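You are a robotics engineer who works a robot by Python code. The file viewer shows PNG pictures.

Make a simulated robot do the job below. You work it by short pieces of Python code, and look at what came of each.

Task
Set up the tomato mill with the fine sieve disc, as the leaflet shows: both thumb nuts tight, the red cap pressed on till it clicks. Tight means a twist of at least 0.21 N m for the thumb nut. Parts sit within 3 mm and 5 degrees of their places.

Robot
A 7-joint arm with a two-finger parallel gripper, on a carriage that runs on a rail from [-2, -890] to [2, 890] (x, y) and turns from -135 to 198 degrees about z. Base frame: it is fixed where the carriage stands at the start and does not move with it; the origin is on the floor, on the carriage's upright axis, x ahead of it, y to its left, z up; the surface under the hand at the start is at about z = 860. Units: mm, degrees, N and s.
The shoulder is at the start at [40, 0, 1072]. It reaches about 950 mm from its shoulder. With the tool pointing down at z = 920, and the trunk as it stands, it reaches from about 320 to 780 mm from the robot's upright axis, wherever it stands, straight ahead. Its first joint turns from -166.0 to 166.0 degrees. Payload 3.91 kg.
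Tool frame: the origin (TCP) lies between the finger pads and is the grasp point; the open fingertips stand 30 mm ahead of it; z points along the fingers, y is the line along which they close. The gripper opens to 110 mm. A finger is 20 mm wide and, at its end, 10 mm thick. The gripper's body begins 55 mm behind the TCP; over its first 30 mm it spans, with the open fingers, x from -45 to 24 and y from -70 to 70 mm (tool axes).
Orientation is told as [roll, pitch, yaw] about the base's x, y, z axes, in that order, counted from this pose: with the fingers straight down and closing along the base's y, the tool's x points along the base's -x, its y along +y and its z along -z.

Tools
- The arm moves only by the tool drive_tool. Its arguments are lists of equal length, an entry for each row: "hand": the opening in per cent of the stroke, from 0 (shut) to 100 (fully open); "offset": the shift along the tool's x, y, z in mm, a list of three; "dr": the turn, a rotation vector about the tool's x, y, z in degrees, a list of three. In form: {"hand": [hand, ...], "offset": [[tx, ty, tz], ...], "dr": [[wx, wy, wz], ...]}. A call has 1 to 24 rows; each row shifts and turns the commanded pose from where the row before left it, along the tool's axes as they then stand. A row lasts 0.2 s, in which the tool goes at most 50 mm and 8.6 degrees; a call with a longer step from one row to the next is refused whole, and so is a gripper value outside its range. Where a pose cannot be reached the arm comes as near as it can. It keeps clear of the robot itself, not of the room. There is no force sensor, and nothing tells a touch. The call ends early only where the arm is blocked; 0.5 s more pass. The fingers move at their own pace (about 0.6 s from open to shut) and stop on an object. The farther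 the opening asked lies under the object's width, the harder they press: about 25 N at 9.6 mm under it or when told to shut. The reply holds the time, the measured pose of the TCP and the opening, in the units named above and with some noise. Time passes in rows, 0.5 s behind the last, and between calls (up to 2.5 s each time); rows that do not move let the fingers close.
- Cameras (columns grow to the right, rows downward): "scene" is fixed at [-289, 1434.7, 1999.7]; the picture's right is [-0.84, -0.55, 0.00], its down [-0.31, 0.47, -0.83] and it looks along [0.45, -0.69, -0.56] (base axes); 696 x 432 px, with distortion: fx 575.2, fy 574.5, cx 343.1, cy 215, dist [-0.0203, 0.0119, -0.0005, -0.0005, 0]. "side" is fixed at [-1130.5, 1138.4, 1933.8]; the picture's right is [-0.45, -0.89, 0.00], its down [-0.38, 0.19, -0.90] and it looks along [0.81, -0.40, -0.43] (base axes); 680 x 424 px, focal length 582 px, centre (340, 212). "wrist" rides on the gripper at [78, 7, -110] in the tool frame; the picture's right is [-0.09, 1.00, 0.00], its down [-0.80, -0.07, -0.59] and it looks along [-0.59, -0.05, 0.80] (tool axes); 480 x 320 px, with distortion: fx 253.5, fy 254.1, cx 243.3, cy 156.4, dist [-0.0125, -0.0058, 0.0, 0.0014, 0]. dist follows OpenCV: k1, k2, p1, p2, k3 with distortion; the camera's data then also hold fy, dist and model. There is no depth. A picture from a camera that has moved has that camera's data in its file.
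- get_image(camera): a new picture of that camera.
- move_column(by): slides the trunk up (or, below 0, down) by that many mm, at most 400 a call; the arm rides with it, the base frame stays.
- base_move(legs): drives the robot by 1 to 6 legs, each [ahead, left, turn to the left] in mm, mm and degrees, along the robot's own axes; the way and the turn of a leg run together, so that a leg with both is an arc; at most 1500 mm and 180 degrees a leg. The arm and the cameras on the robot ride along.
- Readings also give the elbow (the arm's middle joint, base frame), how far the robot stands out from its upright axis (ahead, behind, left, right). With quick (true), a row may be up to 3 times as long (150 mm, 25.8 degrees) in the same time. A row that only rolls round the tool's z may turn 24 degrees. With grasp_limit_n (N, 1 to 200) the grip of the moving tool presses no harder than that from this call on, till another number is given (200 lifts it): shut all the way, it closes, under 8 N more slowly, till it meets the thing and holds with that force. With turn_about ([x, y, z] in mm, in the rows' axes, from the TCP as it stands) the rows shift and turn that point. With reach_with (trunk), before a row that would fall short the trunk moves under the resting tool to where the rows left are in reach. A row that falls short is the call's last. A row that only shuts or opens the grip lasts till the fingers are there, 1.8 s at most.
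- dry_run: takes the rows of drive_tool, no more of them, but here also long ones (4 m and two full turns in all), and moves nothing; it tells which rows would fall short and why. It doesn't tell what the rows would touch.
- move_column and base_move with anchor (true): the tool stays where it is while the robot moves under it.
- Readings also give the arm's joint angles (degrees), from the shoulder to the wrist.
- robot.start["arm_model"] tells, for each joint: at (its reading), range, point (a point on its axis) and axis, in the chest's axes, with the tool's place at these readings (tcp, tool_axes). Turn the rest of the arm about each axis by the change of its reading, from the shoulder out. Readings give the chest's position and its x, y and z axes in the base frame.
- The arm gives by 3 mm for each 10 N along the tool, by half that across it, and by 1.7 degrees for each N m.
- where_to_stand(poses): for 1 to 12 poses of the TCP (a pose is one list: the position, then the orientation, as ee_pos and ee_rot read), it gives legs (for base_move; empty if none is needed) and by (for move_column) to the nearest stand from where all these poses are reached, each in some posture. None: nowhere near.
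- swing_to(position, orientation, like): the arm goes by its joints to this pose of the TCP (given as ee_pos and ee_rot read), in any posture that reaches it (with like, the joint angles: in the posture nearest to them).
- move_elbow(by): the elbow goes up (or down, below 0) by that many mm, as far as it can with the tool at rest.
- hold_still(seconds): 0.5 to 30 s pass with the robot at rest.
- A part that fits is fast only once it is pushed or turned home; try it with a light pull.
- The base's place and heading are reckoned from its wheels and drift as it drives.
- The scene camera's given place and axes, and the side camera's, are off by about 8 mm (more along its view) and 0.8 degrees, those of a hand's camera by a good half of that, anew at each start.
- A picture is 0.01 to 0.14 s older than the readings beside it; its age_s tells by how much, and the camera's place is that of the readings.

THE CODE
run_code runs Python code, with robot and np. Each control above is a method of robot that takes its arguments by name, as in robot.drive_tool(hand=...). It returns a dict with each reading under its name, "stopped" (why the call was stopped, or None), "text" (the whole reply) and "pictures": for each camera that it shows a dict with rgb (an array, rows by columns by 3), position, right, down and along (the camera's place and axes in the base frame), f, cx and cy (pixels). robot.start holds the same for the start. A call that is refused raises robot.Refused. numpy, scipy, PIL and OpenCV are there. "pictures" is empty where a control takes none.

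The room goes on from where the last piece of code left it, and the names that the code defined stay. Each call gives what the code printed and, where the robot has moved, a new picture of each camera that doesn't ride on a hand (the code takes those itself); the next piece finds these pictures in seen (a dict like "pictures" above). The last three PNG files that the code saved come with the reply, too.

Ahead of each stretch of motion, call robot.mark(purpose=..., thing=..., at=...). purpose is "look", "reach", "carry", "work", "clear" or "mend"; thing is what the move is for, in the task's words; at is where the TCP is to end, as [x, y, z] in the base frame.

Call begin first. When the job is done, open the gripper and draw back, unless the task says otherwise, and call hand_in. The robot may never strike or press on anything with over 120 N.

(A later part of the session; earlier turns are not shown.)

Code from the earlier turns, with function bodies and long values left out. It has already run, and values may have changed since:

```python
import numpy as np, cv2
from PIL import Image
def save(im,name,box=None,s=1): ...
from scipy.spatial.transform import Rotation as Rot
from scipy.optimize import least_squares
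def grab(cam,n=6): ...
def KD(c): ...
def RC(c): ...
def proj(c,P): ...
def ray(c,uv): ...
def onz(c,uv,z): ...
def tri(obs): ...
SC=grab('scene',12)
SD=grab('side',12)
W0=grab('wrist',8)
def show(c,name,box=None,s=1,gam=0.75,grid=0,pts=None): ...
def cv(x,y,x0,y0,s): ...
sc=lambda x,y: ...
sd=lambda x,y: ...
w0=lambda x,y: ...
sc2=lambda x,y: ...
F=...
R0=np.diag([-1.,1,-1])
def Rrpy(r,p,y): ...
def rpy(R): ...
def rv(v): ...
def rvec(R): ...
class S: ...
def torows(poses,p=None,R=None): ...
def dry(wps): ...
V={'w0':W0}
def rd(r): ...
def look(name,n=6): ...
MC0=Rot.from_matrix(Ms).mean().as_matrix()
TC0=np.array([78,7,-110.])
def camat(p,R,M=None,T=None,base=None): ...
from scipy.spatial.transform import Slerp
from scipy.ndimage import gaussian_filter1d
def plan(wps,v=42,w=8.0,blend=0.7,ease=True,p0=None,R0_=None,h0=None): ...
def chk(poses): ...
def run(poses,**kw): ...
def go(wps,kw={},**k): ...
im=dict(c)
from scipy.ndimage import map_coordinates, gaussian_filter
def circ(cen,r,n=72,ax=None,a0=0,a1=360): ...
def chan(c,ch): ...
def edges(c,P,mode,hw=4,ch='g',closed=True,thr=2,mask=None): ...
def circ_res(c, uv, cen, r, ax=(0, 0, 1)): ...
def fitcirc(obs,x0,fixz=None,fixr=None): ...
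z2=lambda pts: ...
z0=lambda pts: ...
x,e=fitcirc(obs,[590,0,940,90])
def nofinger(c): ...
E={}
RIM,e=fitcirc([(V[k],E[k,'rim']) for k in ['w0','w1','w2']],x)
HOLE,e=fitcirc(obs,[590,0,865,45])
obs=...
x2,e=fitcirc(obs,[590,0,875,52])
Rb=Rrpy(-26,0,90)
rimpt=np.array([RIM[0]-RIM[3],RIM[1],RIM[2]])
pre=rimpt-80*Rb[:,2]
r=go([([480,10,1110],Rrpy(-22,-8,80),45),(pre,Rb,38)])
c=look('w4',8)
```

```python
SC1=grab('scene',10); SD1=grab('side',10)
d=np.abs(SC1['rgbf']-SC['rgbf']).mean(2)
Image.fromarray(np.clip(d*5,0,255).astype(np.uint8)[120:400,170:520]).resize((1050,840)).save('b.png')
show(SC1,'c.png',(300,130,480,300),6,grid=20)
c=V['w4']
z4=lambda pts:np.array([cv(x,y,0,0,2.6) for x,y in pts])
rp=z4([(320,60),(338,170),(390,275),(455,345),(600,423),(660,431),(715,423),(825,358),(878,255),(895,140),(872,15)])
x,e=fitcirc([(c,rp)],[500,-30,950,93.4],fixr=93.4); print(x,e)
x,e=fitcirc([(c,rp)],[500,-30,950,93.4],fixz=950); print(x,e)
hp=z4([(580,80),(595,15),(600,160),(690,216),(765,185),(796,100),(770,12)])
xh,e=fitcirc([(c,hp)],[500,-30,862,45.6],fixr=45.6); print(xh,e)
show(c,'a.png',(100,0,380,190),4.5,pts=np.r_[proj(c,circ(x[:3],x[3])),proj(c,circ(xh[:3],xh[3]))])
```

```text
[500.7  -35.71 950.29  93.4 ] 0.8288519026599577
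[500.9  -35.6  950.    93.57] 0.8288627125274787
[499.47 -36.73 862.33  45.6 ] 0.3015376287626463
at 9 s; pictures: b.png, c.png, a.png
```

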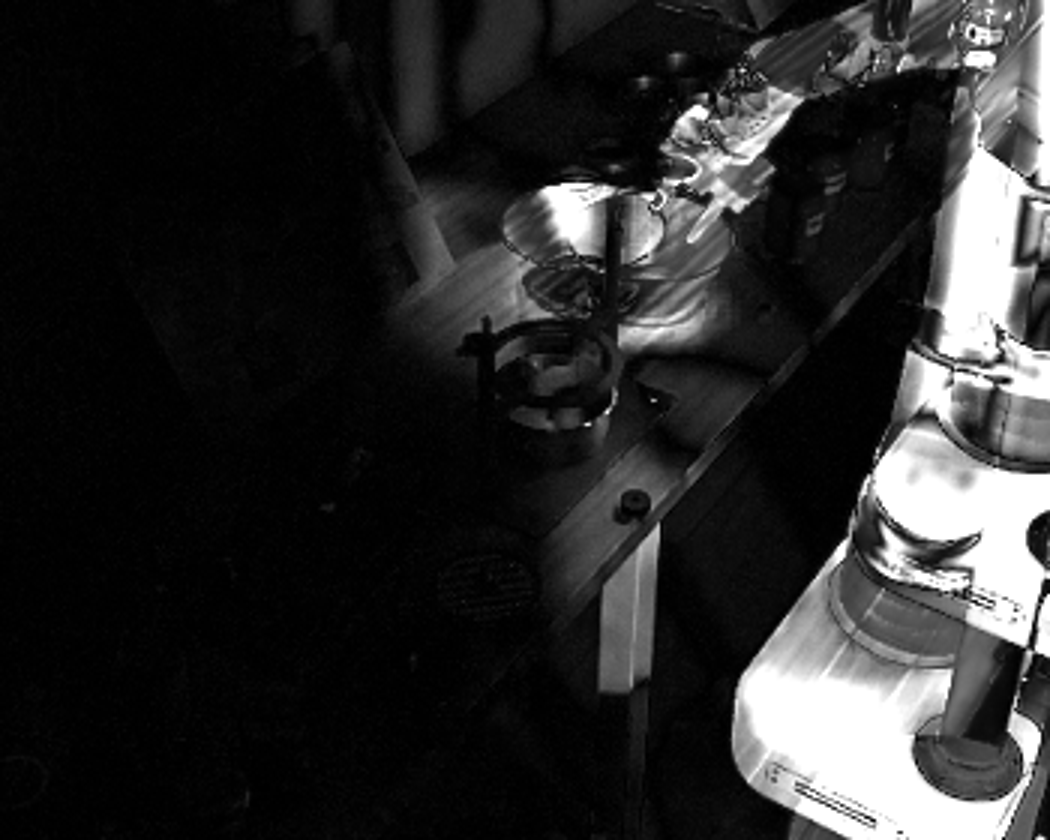

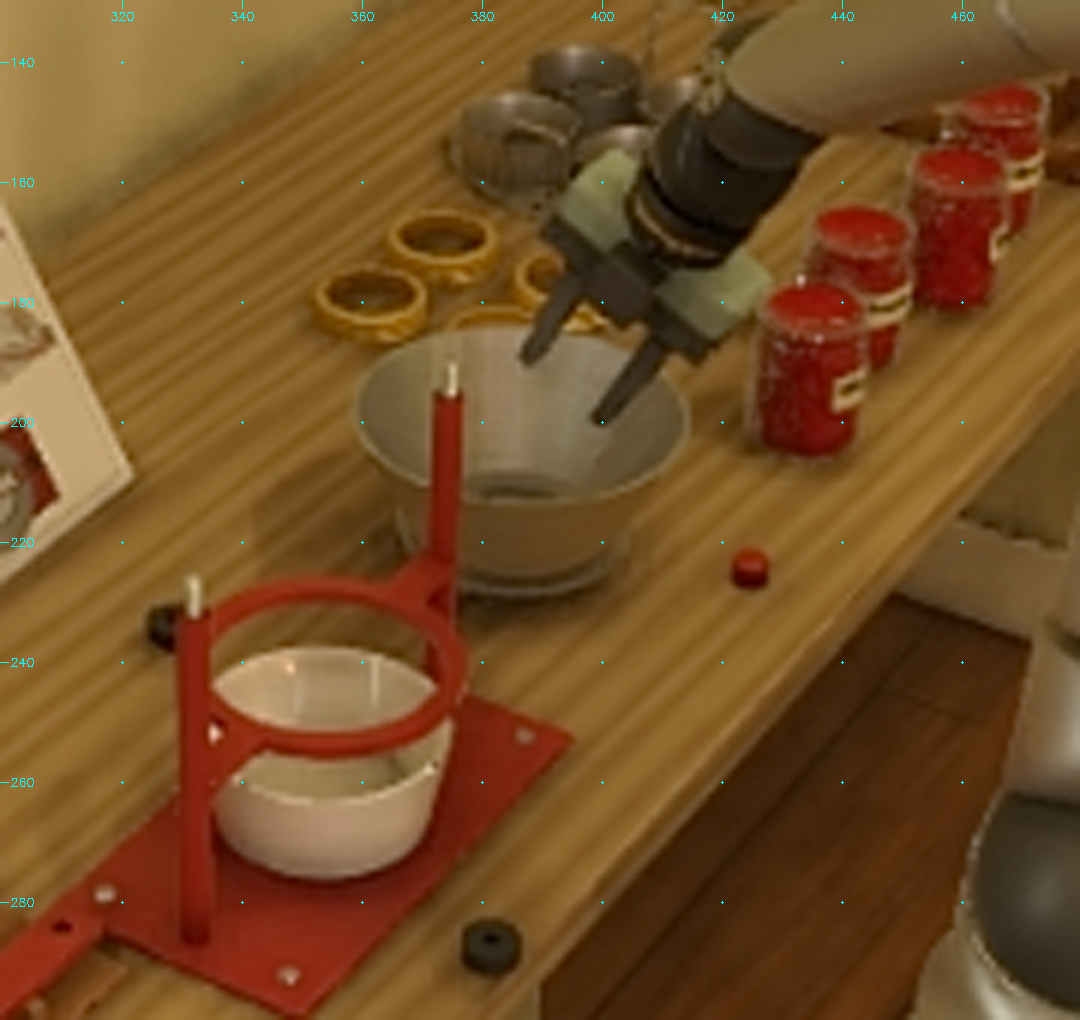

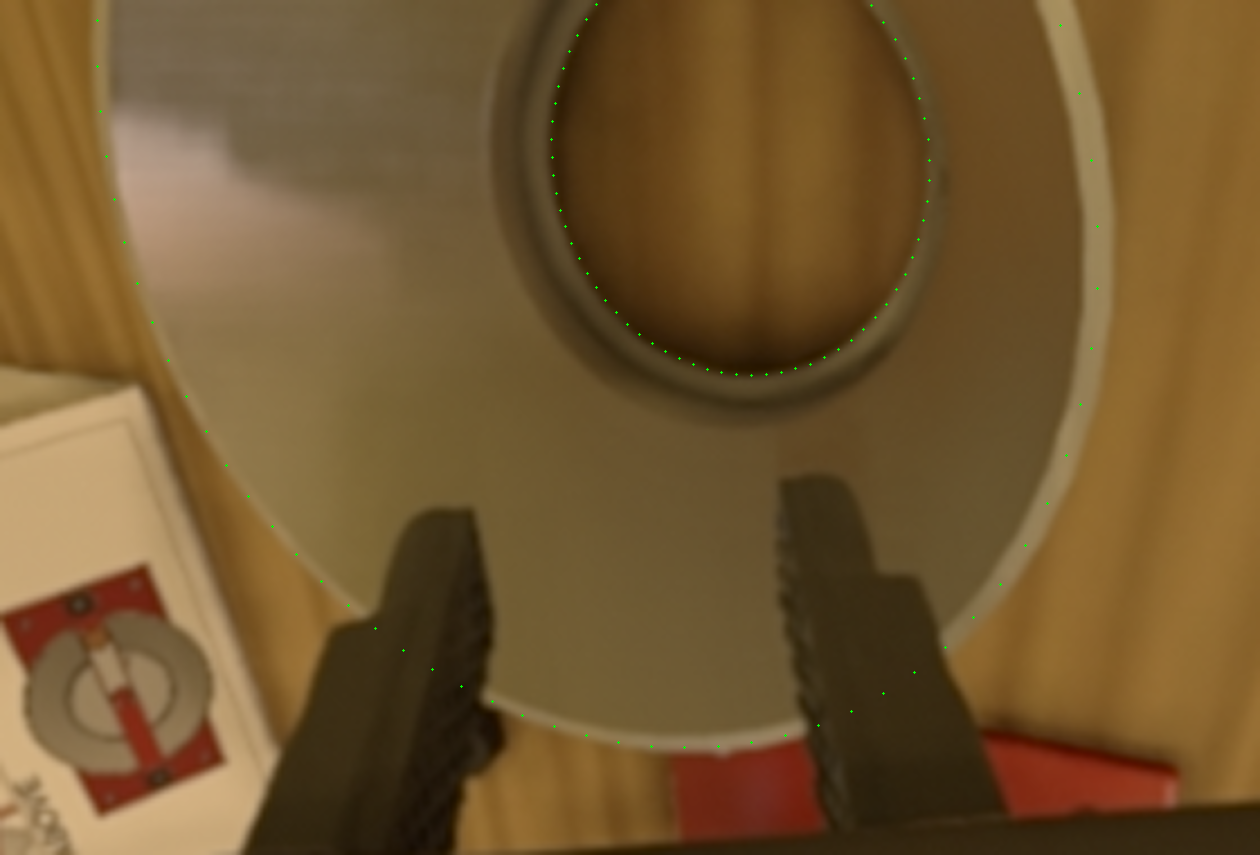

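```python
def toolcam(M=None,T=None): return camat(np.zeros(3),np.eye(3),M,T)
tc=toolcam()
ims=[]
for k,op in [('w0',110),('w3',66),('w4',41.8)]:
    pts=proj(tc,[[x,s*op/2,30] for s in(-1,1) for x in(10,-10)]); print(k,pts.round(1).tolist())
    for j in (0,2):
        u,v=pts[j]; show(V[k],'t.png',(u-25,v-15,u+25,v+45),8,pts=pts,gam=.5,grid=10); ims.append(np.array(Image.open('t.png'))[:480,:400])
Image.fromarray(np.vstack([np.hstack(ims[0::2]),np.hstack(ims[1::2])])).save('a.png')
```

```text
w0 [[152.5, 116.2], [161.5, 143.2], [333.5, 101.2], [329.7, 130.3]]
w3 [[187.5, 113.2], [194.1, 140.6], [296.2, 104.3], [295.1, 132.9]]
w4 [[207.0, 111.6], [212.3, 139.2], [275.9, 105.9], [276.3, 134.3]]
at 9 s; pictures: t.png, a.png
```

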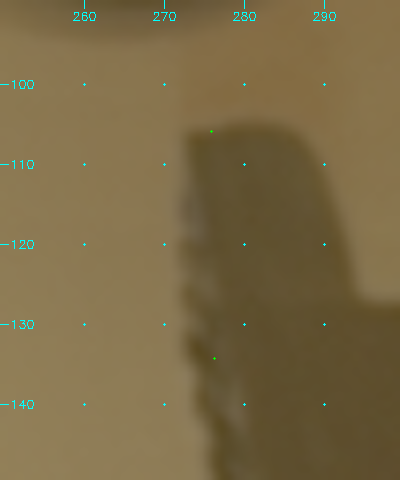

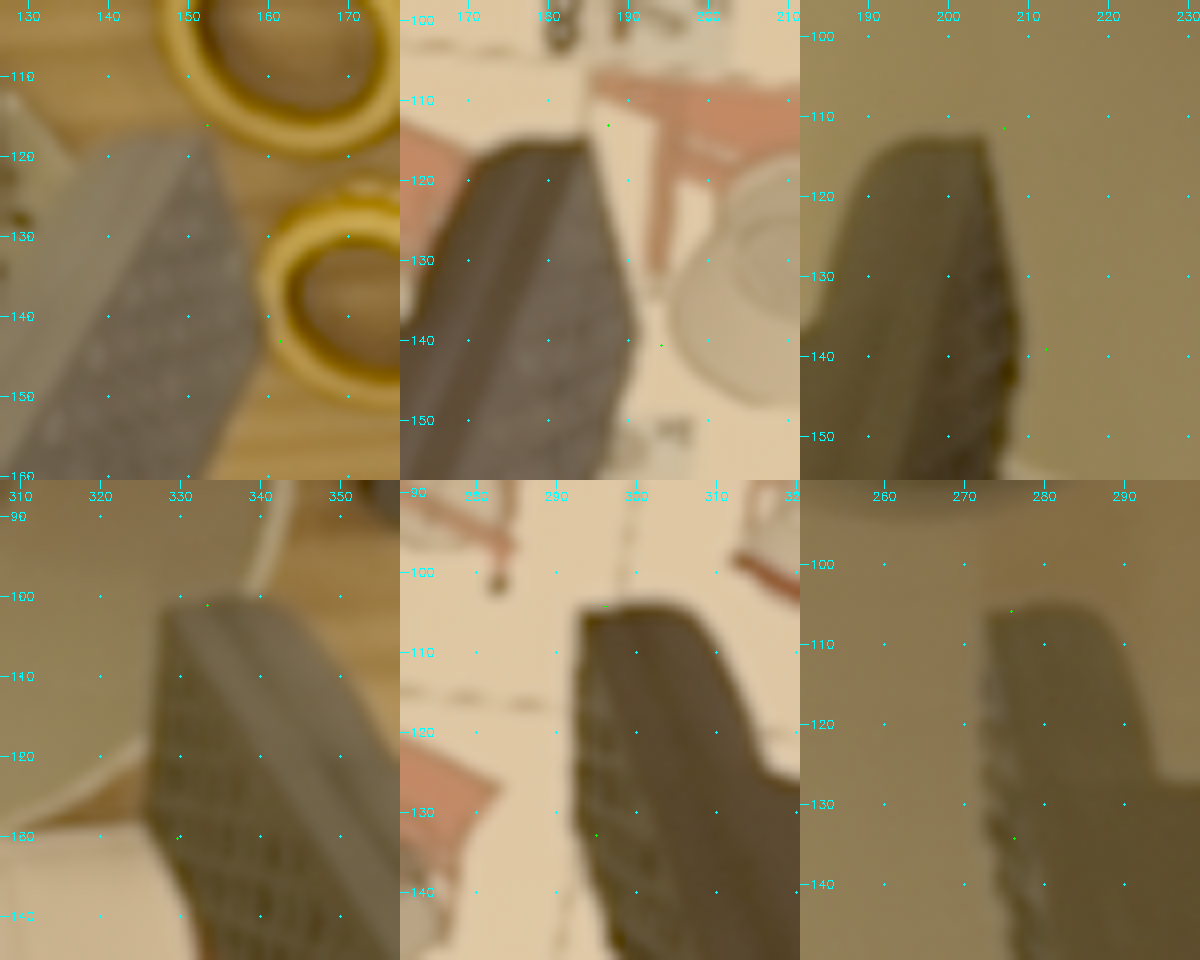

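```python
def tiles(items,name,hw=14,s=10,ncol=5,gam=.7):
    ims=[]
    for lab,c,uv in items:
        u,v=int(round(uv[0])),int(round(uv[1]))
        im=cv2.copyMakeBorder(c['rgbf'],60,60,60,60,cv2.BORDER_CONSTANT)[v+60-hw:v+61+hw,u+60-hw:u+61+hw]
        im=(np.clip(im/255*1.2,0,1)**gam*255).astype(np.uint8); a=np.ascontiguousarray(cv2.resize(im,None,fx=s,fy=s,interpolation=cv2.INTER_CUBIC))
        X=int(round((uv[0]-u+hw+.5)*s-.5));Y=int(round((uv[1]-v+hw+.5)*s-.5))
        cv2.drawMarker(a,(X,Y),(0,255,0),cv2.MARKER_CROSS,7,1); cv2.putText(a,lab,(3,14),0,.45,(0,255,255),1); a[-1]=0;a[:,-1]=0; ims.append(a)
    while len(ims)%ncol: ims.append(ims[0]*0)
    Image.fromarray(np.vstack([np.hstack(ims[i:i+ncol]) for i in range(0,len(ims),ncol)])).save(name)
def blob(c,uv,r,sign=1,ch='g'):
    G=gaussian_filter(chan(c,ch),.5); uv=np.array(uv,float)
    for _ in range(5):
        g=np.arange(-r*1.6,r*1.6+.01,.25); X,Y=np.meshgrid(g,g); Z=sign*map_coordinates(G,[Y+uv[1],X+uv[0]],order=3,mode='nearest'); D=np.hypot(X,Y)
        bg=np.median(Z[(D>r*1.25)&(D<r*1.6)]); pk=np.percentile(Z[D<r*.7],60); Wt=np.clip((Z-bg)/(pk-bg),.3,.7)-.3; Wt[D>r*1.35]=0
        uv=uv+[np.sum(Wt*X)/Wt.sum(),np.sum(Wt*Y)/Wt.sum()]
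    return uv
a6=lambda x,y:cv(x,y,100,0,6); a26=lambda x,y:cv(x,y,0,0,2.6); a5=lambda x,y:cv(x,y,230,0,5); a8=lambda x,y:cv(x,y,330,0,8); a45=lambda x,y:cv(x,y,100,0,4.5)
OB={}
def add(n,k,uv): OB.setdefault(n,{})[k]=np.array(uv,float)
for k,uv in [('w0',a5(635,193)),('w1',a6(814,301)),('w2',a6(810,342))]: add('scrBR',k,blob(V[k],uv,2.8,1,'G'))
for k,uv in [('w0',a5(1212,142)),('w1',a8(143,314)),('w2',a26(928,117))]: add('scrBL',k,blob(V[k],uv,3.1,1,'G'))
add('leafBR','w0',a5(369,655));add('leafBR','w1',a6(650,832));add('leafBR','w2',a6(636,898));add('leafBR','w4',a45(137,385))
add('leafBL','w0',a5(1220,588));add('leafBL','w3',a26(943,68))
add('pA','w1',a6(795,862));add('pA','w2',a6(790,935));add('pA','w4',a45(147,565))
add('pB','w1',a6(1018,845));add('pB','w2',a6(1028,912));add('pB','w4',a45(226,764))
add('pC','w1',a6(798,975));add('pC','w2',a26(603,457));add('pC','w4',a26(259,355));add('pC','w3',a26(411,61))
add('pD','w1',a6(1028,958));add('pD','w2',a26(712,449));add('pD','w4',a45(100,817));add('pD','w3',a26(580,97))
add('plBR','w0',a5(574,244));add('plBR','w1',a6(765,363));add('plBR','w2',a6(757,407))
add('studR','w0',a5(984,142));add('studR','w1',a6(767,296));add('studR','w2',a6(750,362))
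add('studL','w1',a8(669,243));add('studL','w2',a26(1135,101))
add('crH','w1',a8(244,618));add('crH','w2',a26(961,222));
add('brR','w1',a8(384,266));add('brR','w2',a26(1013,102))
add('brC','w1',a8(864,222));add('brC','w2',a26(1183,86))
tiles([(n+' '+k,V[k],uv) for n in OB for k,uv in OB[n].items()],'a.png',hw=9,s=9,ncol=8)
```

```text
at 9 s; pictures: a.png
```

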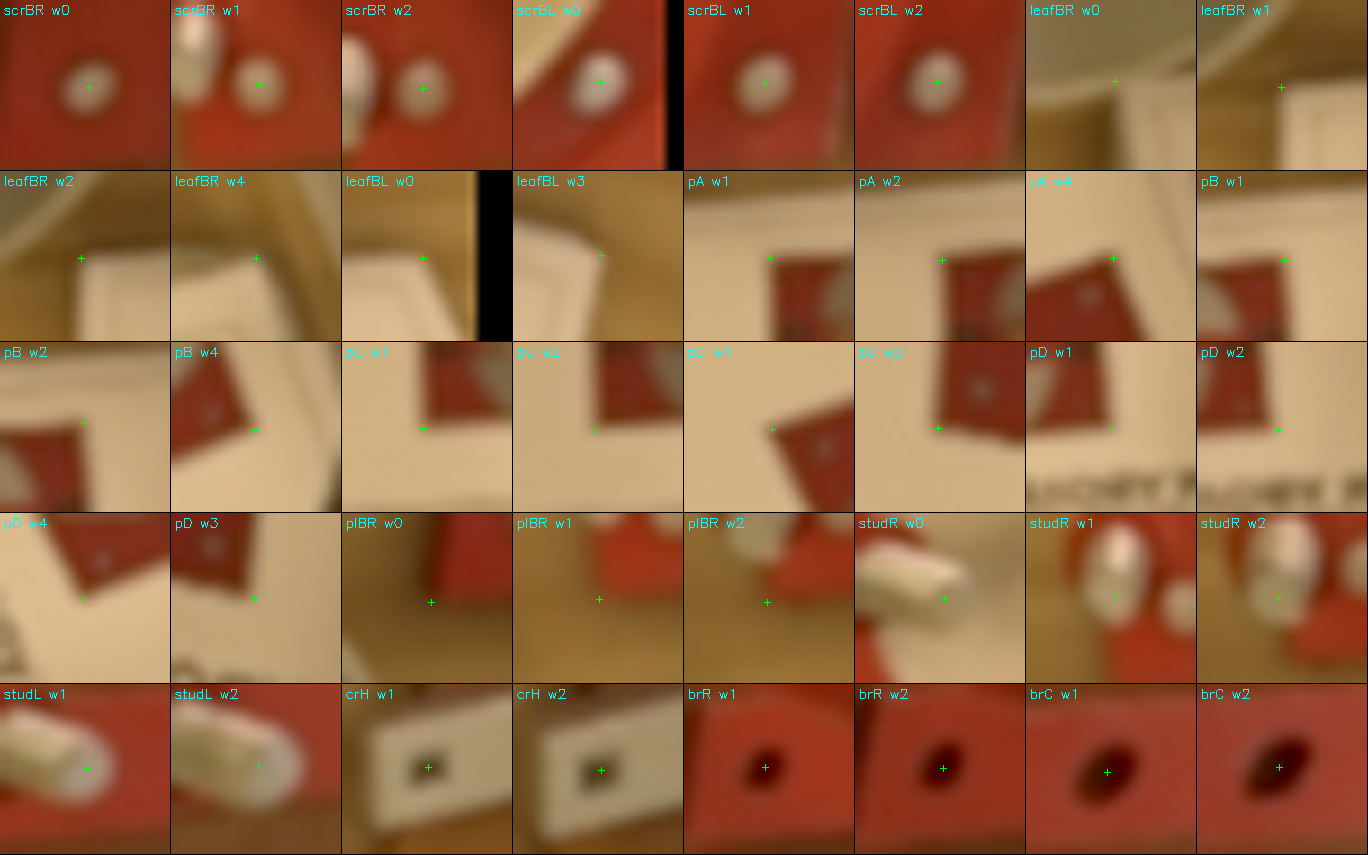

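```python
V['w0']['rd']={k:robot.start[k] for k in ['ee_pos','ee_rot','opening','joint angles']}; V['w0']['cmd']=(np.array([452.1,-105.6,1307.5]),R0.copy())
V['w1']['cmd']=(np.array([452.6,142.7,1307.3]),R0.copy()); V['w2']['cmd']=(np.array([452.6,142.7,1257.3]),R0.copy())
def toolprior(c):
    Rr=Rrpy(*c['rd']['ee_rot']); Rc=RC(c).T@MC0; R=Rot.from_matrix([Rr,Rc]).mean().as_matrix()
    ps=[np.array(c['rd']['ee_pos']),c['position']-Rc@TC0]
    if not c.get('loaded'): ps.append(c['cmd'][0])
    return np.mean(ps,0),R
FT=[]  # fingertip observations: (side,opening,x sign,uv)
for op,L,Rr,Lf,Rf in [(66,(185,115),(292.8,104.7),(191.3,139.5),(292,129.5)),(41.8,(204.5,112.9),(272.5,106),(209,137.5),(272.5,131))]:
    FT+=[(-1,op,1,L),(1,op,1,Rr),(-1,op,-1,Lf),(1,op,-1,Rf)]
FIX={'SC':SC,'SD':SD}
for n,m in [('scrBR','scrBR'),('scrBL','scrBL'),('leafBR','leafBR'),('leafBL','leafBL'),('studR','studR'),('studL','studL'),('crH','crankHole'),('brR','brH_R'),('brC','brH_C')]:
    for c,uv in F[m]:
        if c is SC: add(n,'SC',uv)
        if c is SD: add(n,'SD',uv)
CI={} # circles: name -> dict(x0=[x,y,z,r], obs={view:uv})
CI['rim0']=dict(x0=RIM.copy(),obs={k:E[k,'rim'] for k in['w0','w1','w2']})
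CI['rim1']=dict(x0=np.array([500.7,-35.7,950,93.4]),obs={'w4':edges(V['w4'],circ([500.7,-35.7,950],93.4,120),'ridge',hw=2.5,thr=1.2,mask=lambda p:p[1]<130 or 212<p[0]<272)})
LINK=[('rim0','rim1',2,.1),('rim0','rim1',3,.1)]
class B: pass
B.M=MC0.copy();B.T=TC0.copy();B.cam={};B.P={};B.C={};B.tool={}
SIG={'w0':1.5}
def BA(verbose=True):
    vs=sorted({k for n in OB for k in OB[n]}|{k for n in CI for k in CI[n]['obs']}); wv=[k for k in vs if k not in FIX]; fv=[k for k in vs if k in FIX]
    pn=[n for n in OB if len(OB[n])>1]; cn=list(CI)
    pri={k:toolprior(V[k]) for k in wv}
    def cams(x):
        M=rv(x[:3])@MC0;T=TC0+x[3:6];C={};TL={}
        for i,k in enumerate(wv):
            d=x[8+6*i:14+6*i];TL[k]=(pri[k][0]+d[:3],rv(d[3:])@pri[k][1]);C[k]=camat(*TL[k],M,T,V[k])
        for i,k in enumerate(fv):
            d=x[8+6*(len(wv)+i):14+6*(len(wv)+i)];c=dict(FIX[k]);A=RC(c)@rv(d[3:]).T;c.update(position=c['position']+d[:3],right=A[0],down=A[1],along=A[2]);C[k]=c
        return M,T,C,TL
    n0=8+6*len(vs); x0=np.zeros(n0); x0[6]=8.8
    _,_,C,_=cams(x0)
    P0=[B.P[n] if n in B.P else tri([(C[k],uv) for k,uv in OB[n].items() if k in wv or sum(kk in wv for kk in OB[n])<2])[0] for n in pn]
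    x0=np.r_[x0,np.ravel(P0),np.ravel([B.C.get(n,CI[n]['x0']) for n in cn])]; n1=n0+3*len(pn)
    byv={k:[(i,OB[n][k]) for i,n in enumerate(pn) if k in OB[n]] for k in vs}
    def f(x,det=False):
        M,T,C,TL=cams(x);P=x[n0:n1].reshape(-1,3);Cc=x[n1:].reshape(-1,4);r=[x[:3]/.35,x[3:6]/3,[x[7]/.5]]
        for i,k in enumerate(wv): d=x[8+6*i:14+6*i];r+=[d[:3]/SIG.get(k,.6),d[3:]/.1]
        for i,k in enumerate(fv): d=x[8+6*(len(wv)+i):14+6*(len(wv)+i)];r+=[d[:3]/10,d[3:]/.7]
        tc=toolcam(M,T); r.append(((proj(tc,[[xs*x[6],s*op/2,30+x[7]] for s,op,xs,uv in FT])-[uv for *_,uv in FT])/.6).ravel())
        if det: print('ft',np.round(r[-1]*.6,1))
        for k in vs:
            if byv[k]:
                e=proj(C[k],P[[i for i,_ in byv[k]]])-[uv for _,uv in byv[k]]; r.append(e.ravel()/.35)
                if det: print(k,'rms %.2f'%np.sqrt((e**2).mean()),[(pn[i],np.round(ee,1).tolist()) for (i,_),ee in zip(byv[k],e) if abs(ee).max()>.8])
        for j,n in enumerate(cn):
            for k,uv in CI[n]['obs'].items():
                e=circ_res(C[k],uv,Cc[j,:3],Cc[j,3]); r.append(e/.3/np.sqrt(max(1,len(e)/12)))
                if det: print(n,k,len(e),'rms %.2f'%np.sqrt((e**2).mean()))
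        for a,b_,i,s in LINK: r.append([(Cc[cn.index(a),i]-Cc[cn.index(b_),i])/s])
        return np.concatenate([np.ravel(q) for q in r])
    s=least_squares(f,x0,loss='soft_l1',f_scale=1.5,x_scale='jac',max_nfev=25); x=s.x
    B.M,B.T,B.cam,B.tool=cams(x); B.P.update(zip(pn,x[n0:n1].reshape(-1,3))); B.C.update(zip(cn,x[n1:].reshape(-1,4)))
    sd_=np.sqrt(np.diag(np.linalg.pinv(s.jac.T@s.jac)))
    print('mount',x[:8],'sd',sd_[:8])
    if verbose:
        f(x,True)
        for i,k in enumerate(wv+fv): print(k,x[8+6*i:14+6*i])
        for i,n in enumerate(pn): print(n,B.P[n],sd_[n0+3*i:n0+3*i+3])
        for i,n in enumerate(cn): print(n,B.C[n],sd_[n1+4*i:n1+4*i+4])
import time;t0=time.time();BA();print(time.time()-t0)
# ring
b2=lambda pts:np.array([a26(x,y) for x,y in pts])
x,e=fitcirc([(B.cam['w2'],b2([(692,80),(715,5),(705,135),(770,178),(850,155),(897,70),(897,10)])),(B.cam['w1'],b2([(686,60),(705,5),(700,115),(762,155),(835,130),(875,55)]))],[445,238,965,55]);print('ring in',x,e)
xo,e=fitcirc([(B.cam['w2'],b2([(690,5),(685,145),(730,190),(780,202),(860,178),(915,110)])),(B.cam['w1'],b2([(682,5),(680,125),(730,168),(770,178),(840,155),(890,95)]))],[445,238,965,65]);print('ring out',xo,e)
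show(V['w2'],'a.png',(210,0,450,90),5.5,pts=np.r_[proj(B.cam['w2'],circ(x[:3],x[3])),proj(B.cam['w2'],circ(xo[:3],xo[3]))])
show(SC,'b.png',(320,180,400,290),9,pts=np.r_[proj(B.cam['SC'],circ(x[:3],x[3])),proj(B.cam['SC'],circ(xo[:3],xo[3]))])
```

```text
mount [-0.17  0.   -0.54  0.12  1.82 -2.91  8.92 -0.32] sd [0.12 0.13 0.14 0.56 0.41 0.92 0.19 0.55]
ft [ 0.4 -0.4 -0.9  0.1  0.3 -0.8 -0.6  0.6  0.1 -0.1 -0.5  0.6  0.6 -0.3  0.3  0.7]
SC rms 0.16 []
SD rms 0.21 []
w0 rms 0.25 []
w1 rms 0.22 []
w2 rms 0.22 []
w3 rms 0.16 []
w4 rms 0.15 []
rim0 w0 65 rms 0.14
rim0 w1 60 rms 0.08
rim0 w2 58 rms 0.10
rim1 w4 50 rms 0.22
w0 [ 1.34  1.22 -0.61 -0.06  0.05 -0.  ]
w1 [ 0.14 -0.02 -0.11  0.12 -0.16  0.06]
w2 [ 0.03  0.94  1.02  0.09 -0.06  0.05]
w3 [-0.69 -0.69 -0.86 -0.06  0.23 -0.04]
w4 [ 0.19 -0.24  0.21  0.02 -0.13 -0.05]
SC [ 5.52 -7.89 -5.23 -0.16  0.19  0.19]
SD [ -1.47   3.26 -10.49   0.16   0.09  -0.25]
scrBR [507.64 126.   864.84] [1.05 1.02 2.  ]
scrBL [508.03 356.55 866.15] [1.14 1.36 1.79]
leafBR [719.38  29.59 861.2 ] [1.62 0.94 1.97]
leafBL [720.89 451.07 861.51] [1.66 1.79 1.89]
pA [729.51  92.46 877.87] [1.8  1.07 2.07]
pB [729.95 187.48 877.87] [1.76 1.29 2.12]
pC [755.75  91.77 922.81] [1.78 0.97 1.84]
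pD [757.28 188.14 922.07] [1.88 1.27 1.98]
plBR [527.47 105.89 860.79] [1.12 1.01 2.51]
studR [ 453.45  125.65 1079.12] [0.7  0.69 1.36]
studL [ 453.02  355.67 1080.44] [0.91 1.27 1.58]
crH [584.81 388.9  880.11] [1.37 1.44 1.92]
brR [498.23 406.01 885.24] [1.22 1.44 1.86]
brC [498.25 521.39 885.04] [1.4  1.76 1.94]
rim0 [573.67 -13.55 949.11  93.98] [0.93 0.86 1.3  0.29]
rim1 [499.42 -34.8  949.11  93.99] [0.87 0.78 1.3  0.32]
17.441606521606445
ring in [452.47 239.74 962.02  58.69] 0.4656728047142542
ring out [456.16 244.52 949.29  74.77] 0.4146375041519845
at 9 s; pictures: a.png, b.png
```

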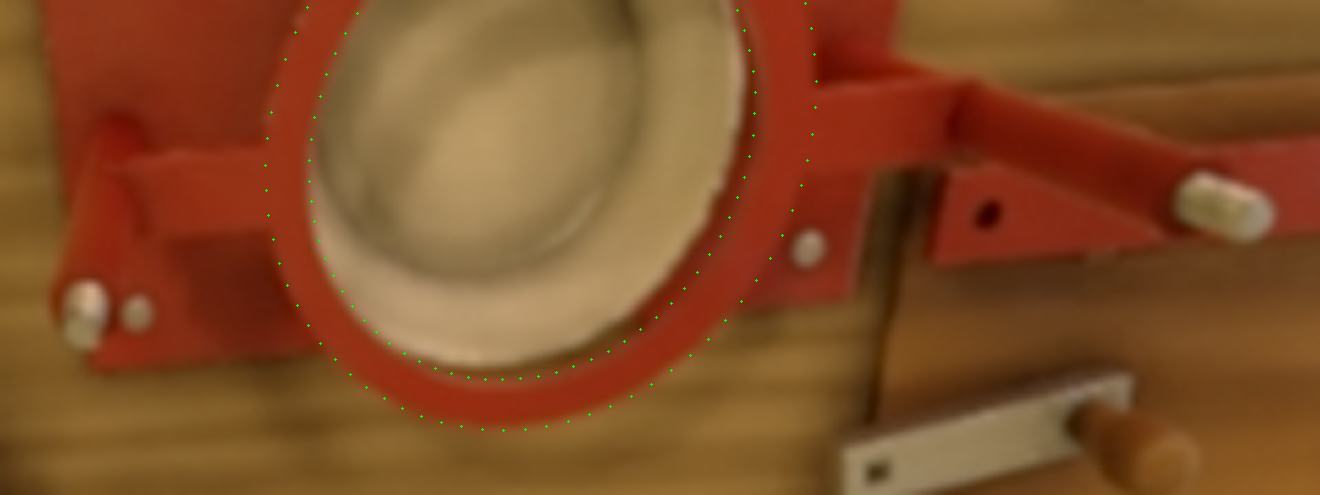

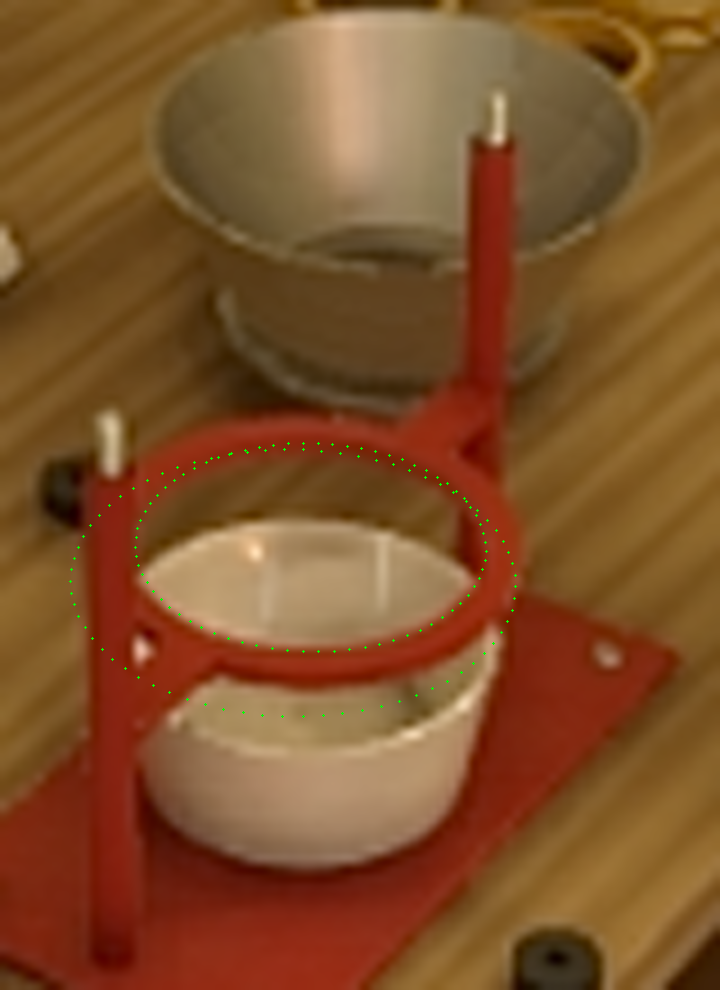

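```python
def hold(h,n=1,**kw):
    return run([(S.p.copy(),S.R.copy(),h)]*n,**kw)
bc=B.C['rim1']; rimpt=np.array([bc[0]-bc[3],bc[1],bc[2]]); g=rimpt+5*Rb[:,2]
robot.mark(purpose='reach',thing='mill bowl',at=g.tolist())
ps=plan([(rimpt-58*Rb[:,2],Rb,32,30),(g,Rb,32,20)],blend=.6)
ps+=[(g,Rb,0)]*4
chk(ps); r=run(ps)
c=look('w5',6); show(c,'a.png',s=2.6,grid=40)
```

```text
11 rows, max step [24.8  0. ] every row is in reach
t 11.6 pos [408.8, -34.7, 946.4] rot [-25.9, -0.2, 89.8] open 4.9 J [87.4, 21.3, 48.3, 124.6, 5.2, 21.8, -138.2] stop None
   cmd [407.63 -34.8  944.62] [-26.   0.  90.] err [1.17 0.1  1.78] [ 0.2  0.1 -0.2]
at 12 s; pictures: scene, side, a.png
```

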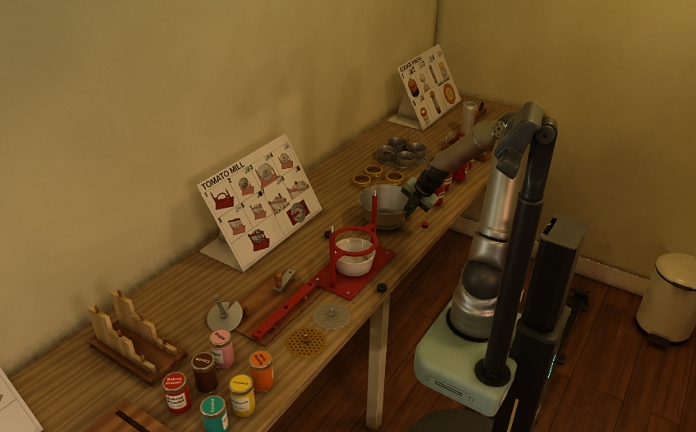

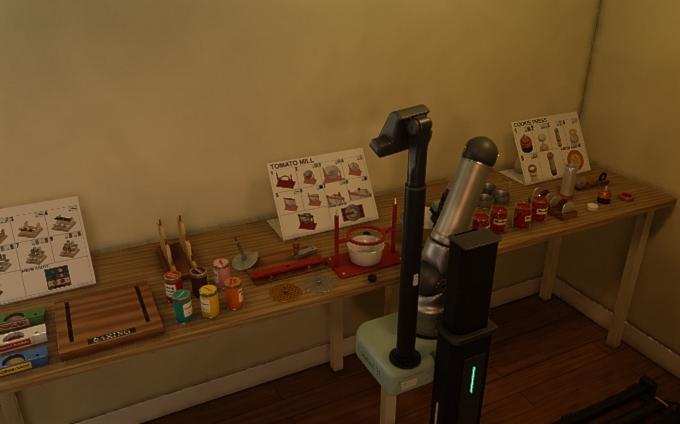

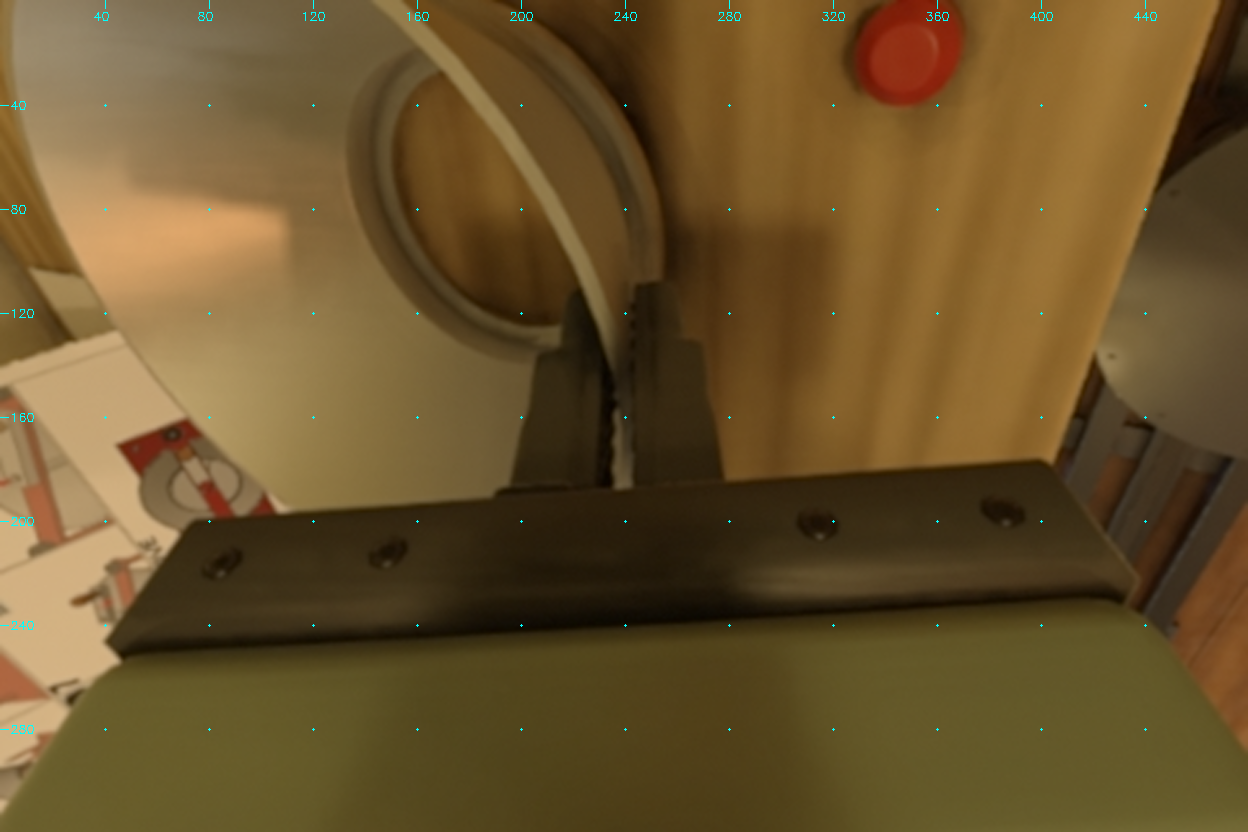

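```python
def wc(c):
    p,R=toolprior(c); return camat(p,R,B.M,B.T,c)
MILL=np.array([453.2,240.7])
off=g[:2]-bc[:2]
tx=MILL+off
robot.mark(purpose='carry',thing='mill bowl',at=[tx[0],tx[1],1040])
r=go([(g+[0,0,25],Rb,0,20),([400,-30,1190],Rb,0,45),([tx[0],tx[1]-35,1195],Rb,0,45),([tx[0],tx[1],1150],Rb,0,35),([tx[0],tx[1],1095],Rb,0,25)],blend=.6)
c=look('w6',8); show(c,'a.png',s=2.6,grid=40)
SC2=grab('scene',8);SD2=grab('side',8); show(SC2,'b.png',(310,150,430,290),7)
```

```text
17 rows, max step [43.2  0. ] every row is in reach
t 15.5 pos [361.9, 240.2, 1095.3] rot [-25.2, 0.1, 90.0] open 4.9 J [85.0, -48.9, 47.4, 135.8, 55.6, 69.2, -149.1] stop None
   cmd [ 361.4  240.7 1095. ] [-26.   0.  90.] err [ 0.5 -0.5  0.3] [-0.1  0.8 -0. ]
at 15 s; pictures: scene, side, a.png, b.png
```

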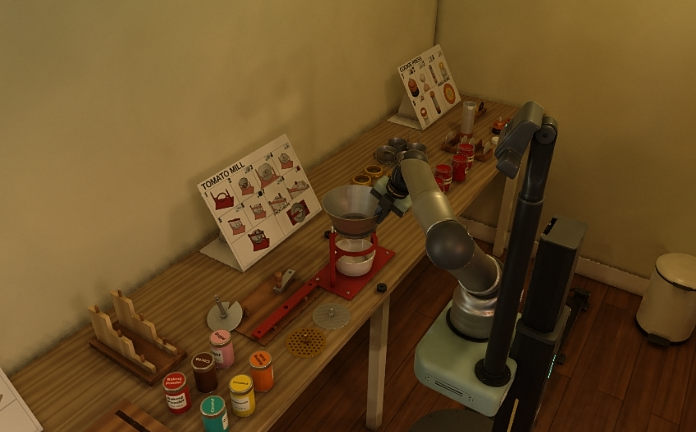

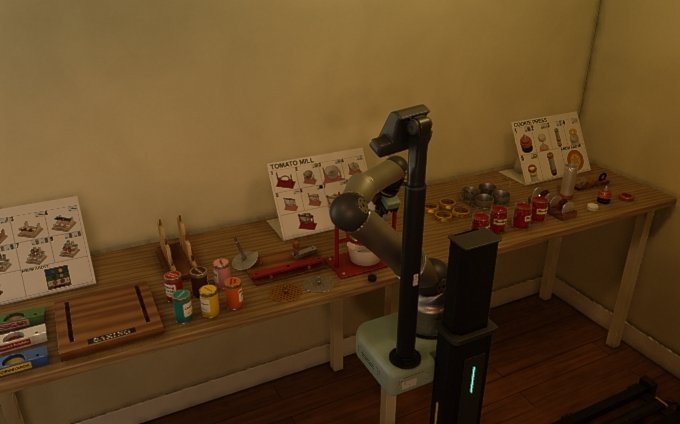

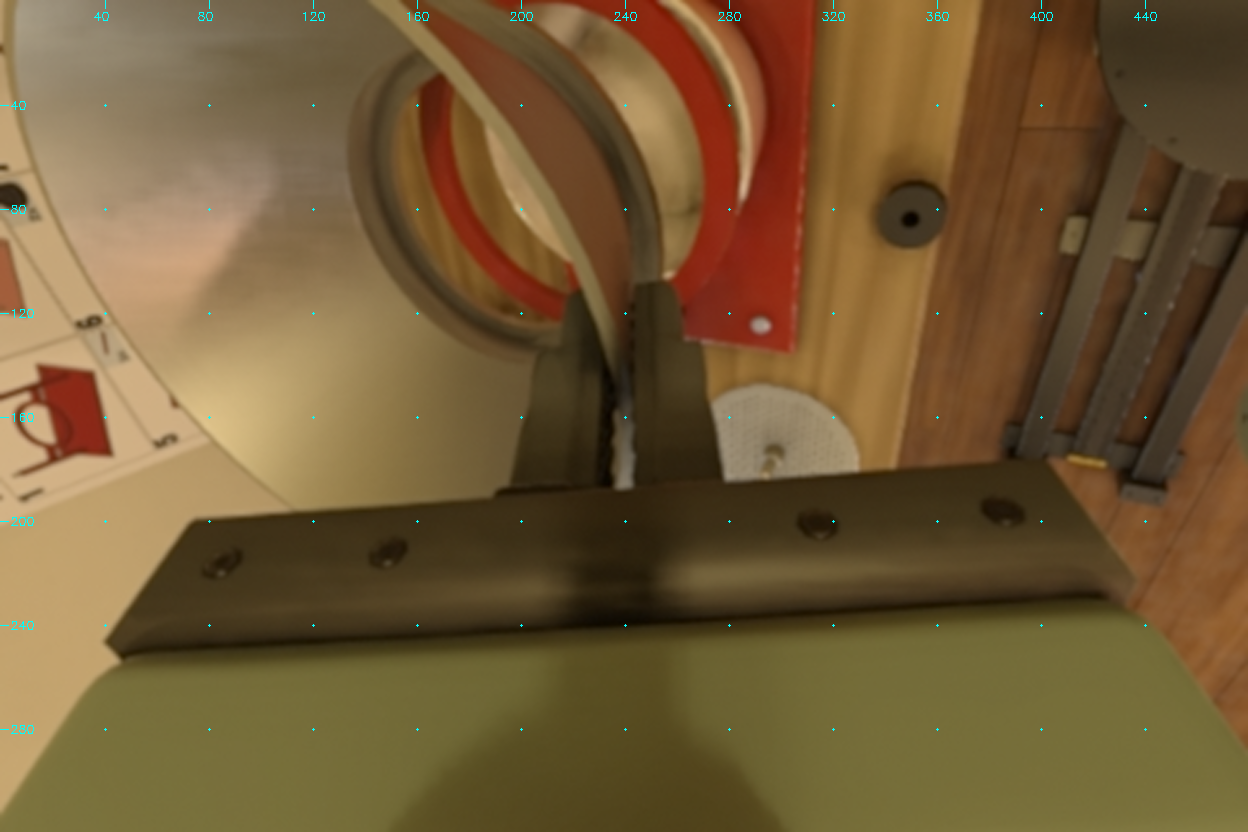

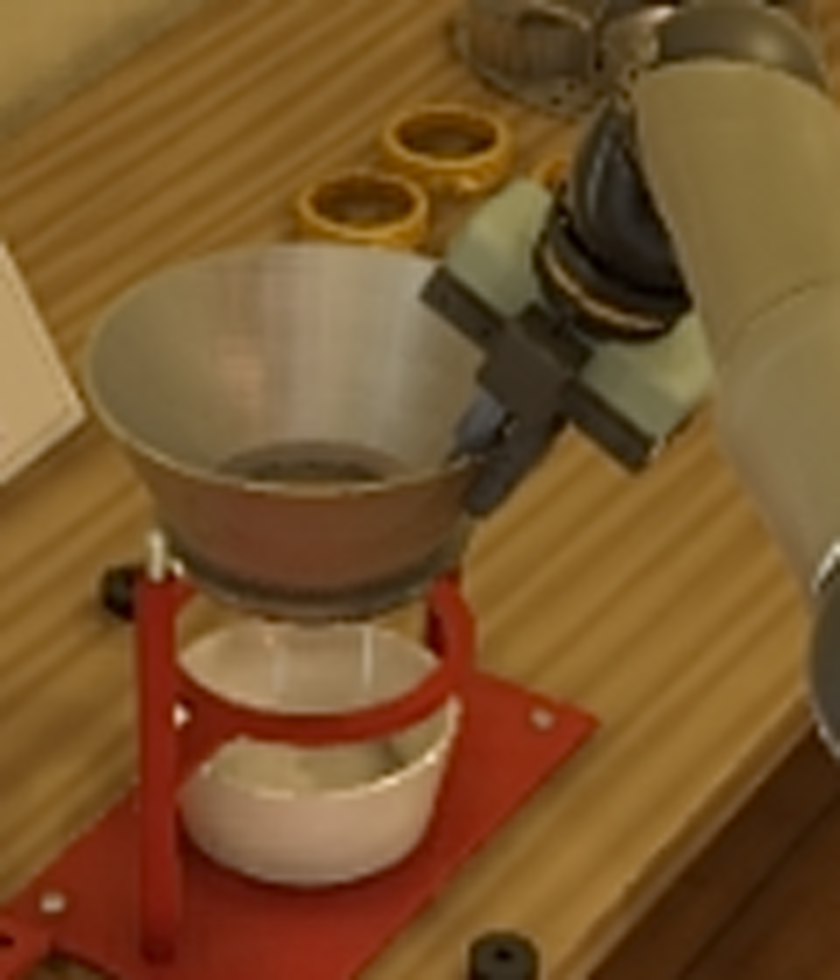

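```python
V['w5']['loaded']=True;V['w6']['loaded']=True
c5=wc(V['w5']);c6=wc(V['w6'])
def fitcirc_ax(obs,x0,r,ax0=(0,0,1)):
    f=lambda x:np.concatenate([circ_res(c,uv,x[:3],r,(x[3],x[4],1)) for c,uv in obs])
    s=least_squares(f,np.r_[x0,0,0],loss='soft_l1',f_scale=.3,x_scale=[1,1,1,.01,.01]); return s.x,np.std(s.fun)
res={}
for k,c,cen in [('w5',c5,np.array([bc[0]+1,bc[1],949.])),('w6',c6,np.array([MILL[0],MILL[1],1098.]))]:
    hole0=cen-[0,0,87]
    hp=z4([(395,165),(403,110),(432,77),(410,232),(455,295),(510,321),(550,323)])
    xh,e=fitcirc([(c,hp)],np.r_[hole0,45.6],fixr=45.8); 
    rp=z4([(390,5),(460,78),(520,160),(565,240),(605,340),(12,60),(35,170),(75,265),(125,340),(190,425),(260,485)])
    xr,e2=fitcirc([(c,rp)],np.r_[cen,94],fixr=94)
    print(k,'hole',xh,e,'rim',xr,e2); res[k]=(xh,xr)
ri=edges(c6,circ([*MILL,967],57,120),'+',hw=5,ch='red',thr=3,mask=lambda p:(p[0]>235 and p[1]<100 and p[0]-p[1]*.35>236) or (p[0]<215 and 42<p[1]<112))
ro=edges(c6,circ([*MILL,967],69,120),'-',hw=4,ch='red',thr=3,mask=lambda p:(p[0]>255 and 8<p[1]<68) or (p[0]<205 and 45<p[1]<122))
show(V['w6'],'a.png',(120,0,320,150),6.5,pts=np.r_[ri,ro,proj(c6,circ(res['w6'][0][:3],45.8))],grid=20)
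show(V['w5'],'b.png',(120,0,380,150),5,pts=np.r_[proj(c5,circ(res['w5'][0][:3],45.8)),proj(c5,circ(res['w5'][1][:3],94,200))],grid=20)
print(fitcirc([(c6,ri)],[*MILL,967,57]),fitcirc([(c6,ro)],[*MILL,967,69]))
```

```text
w5 hole [501.55 -34.41 860.27  45.8 ] 0.7405069903538803 rim [500.26 -35.22 951.51  94.  ] 0.9473388266126018
w6 hole [ 453.52  239.44 1008.75   45.8 ] 0.7174564262407213 rim [ 456.17  240.02 1097.97   94.  ] 0.6845060800715811
(array([459.17, 244.57, 947.83,  61.22]), np.float64(0.112120387397986)) (array([448.86, 239.79, 968.61,  69.52]), np.float64(0.10137910273255601))
at 15 s; pictures: a.png, b.png
```

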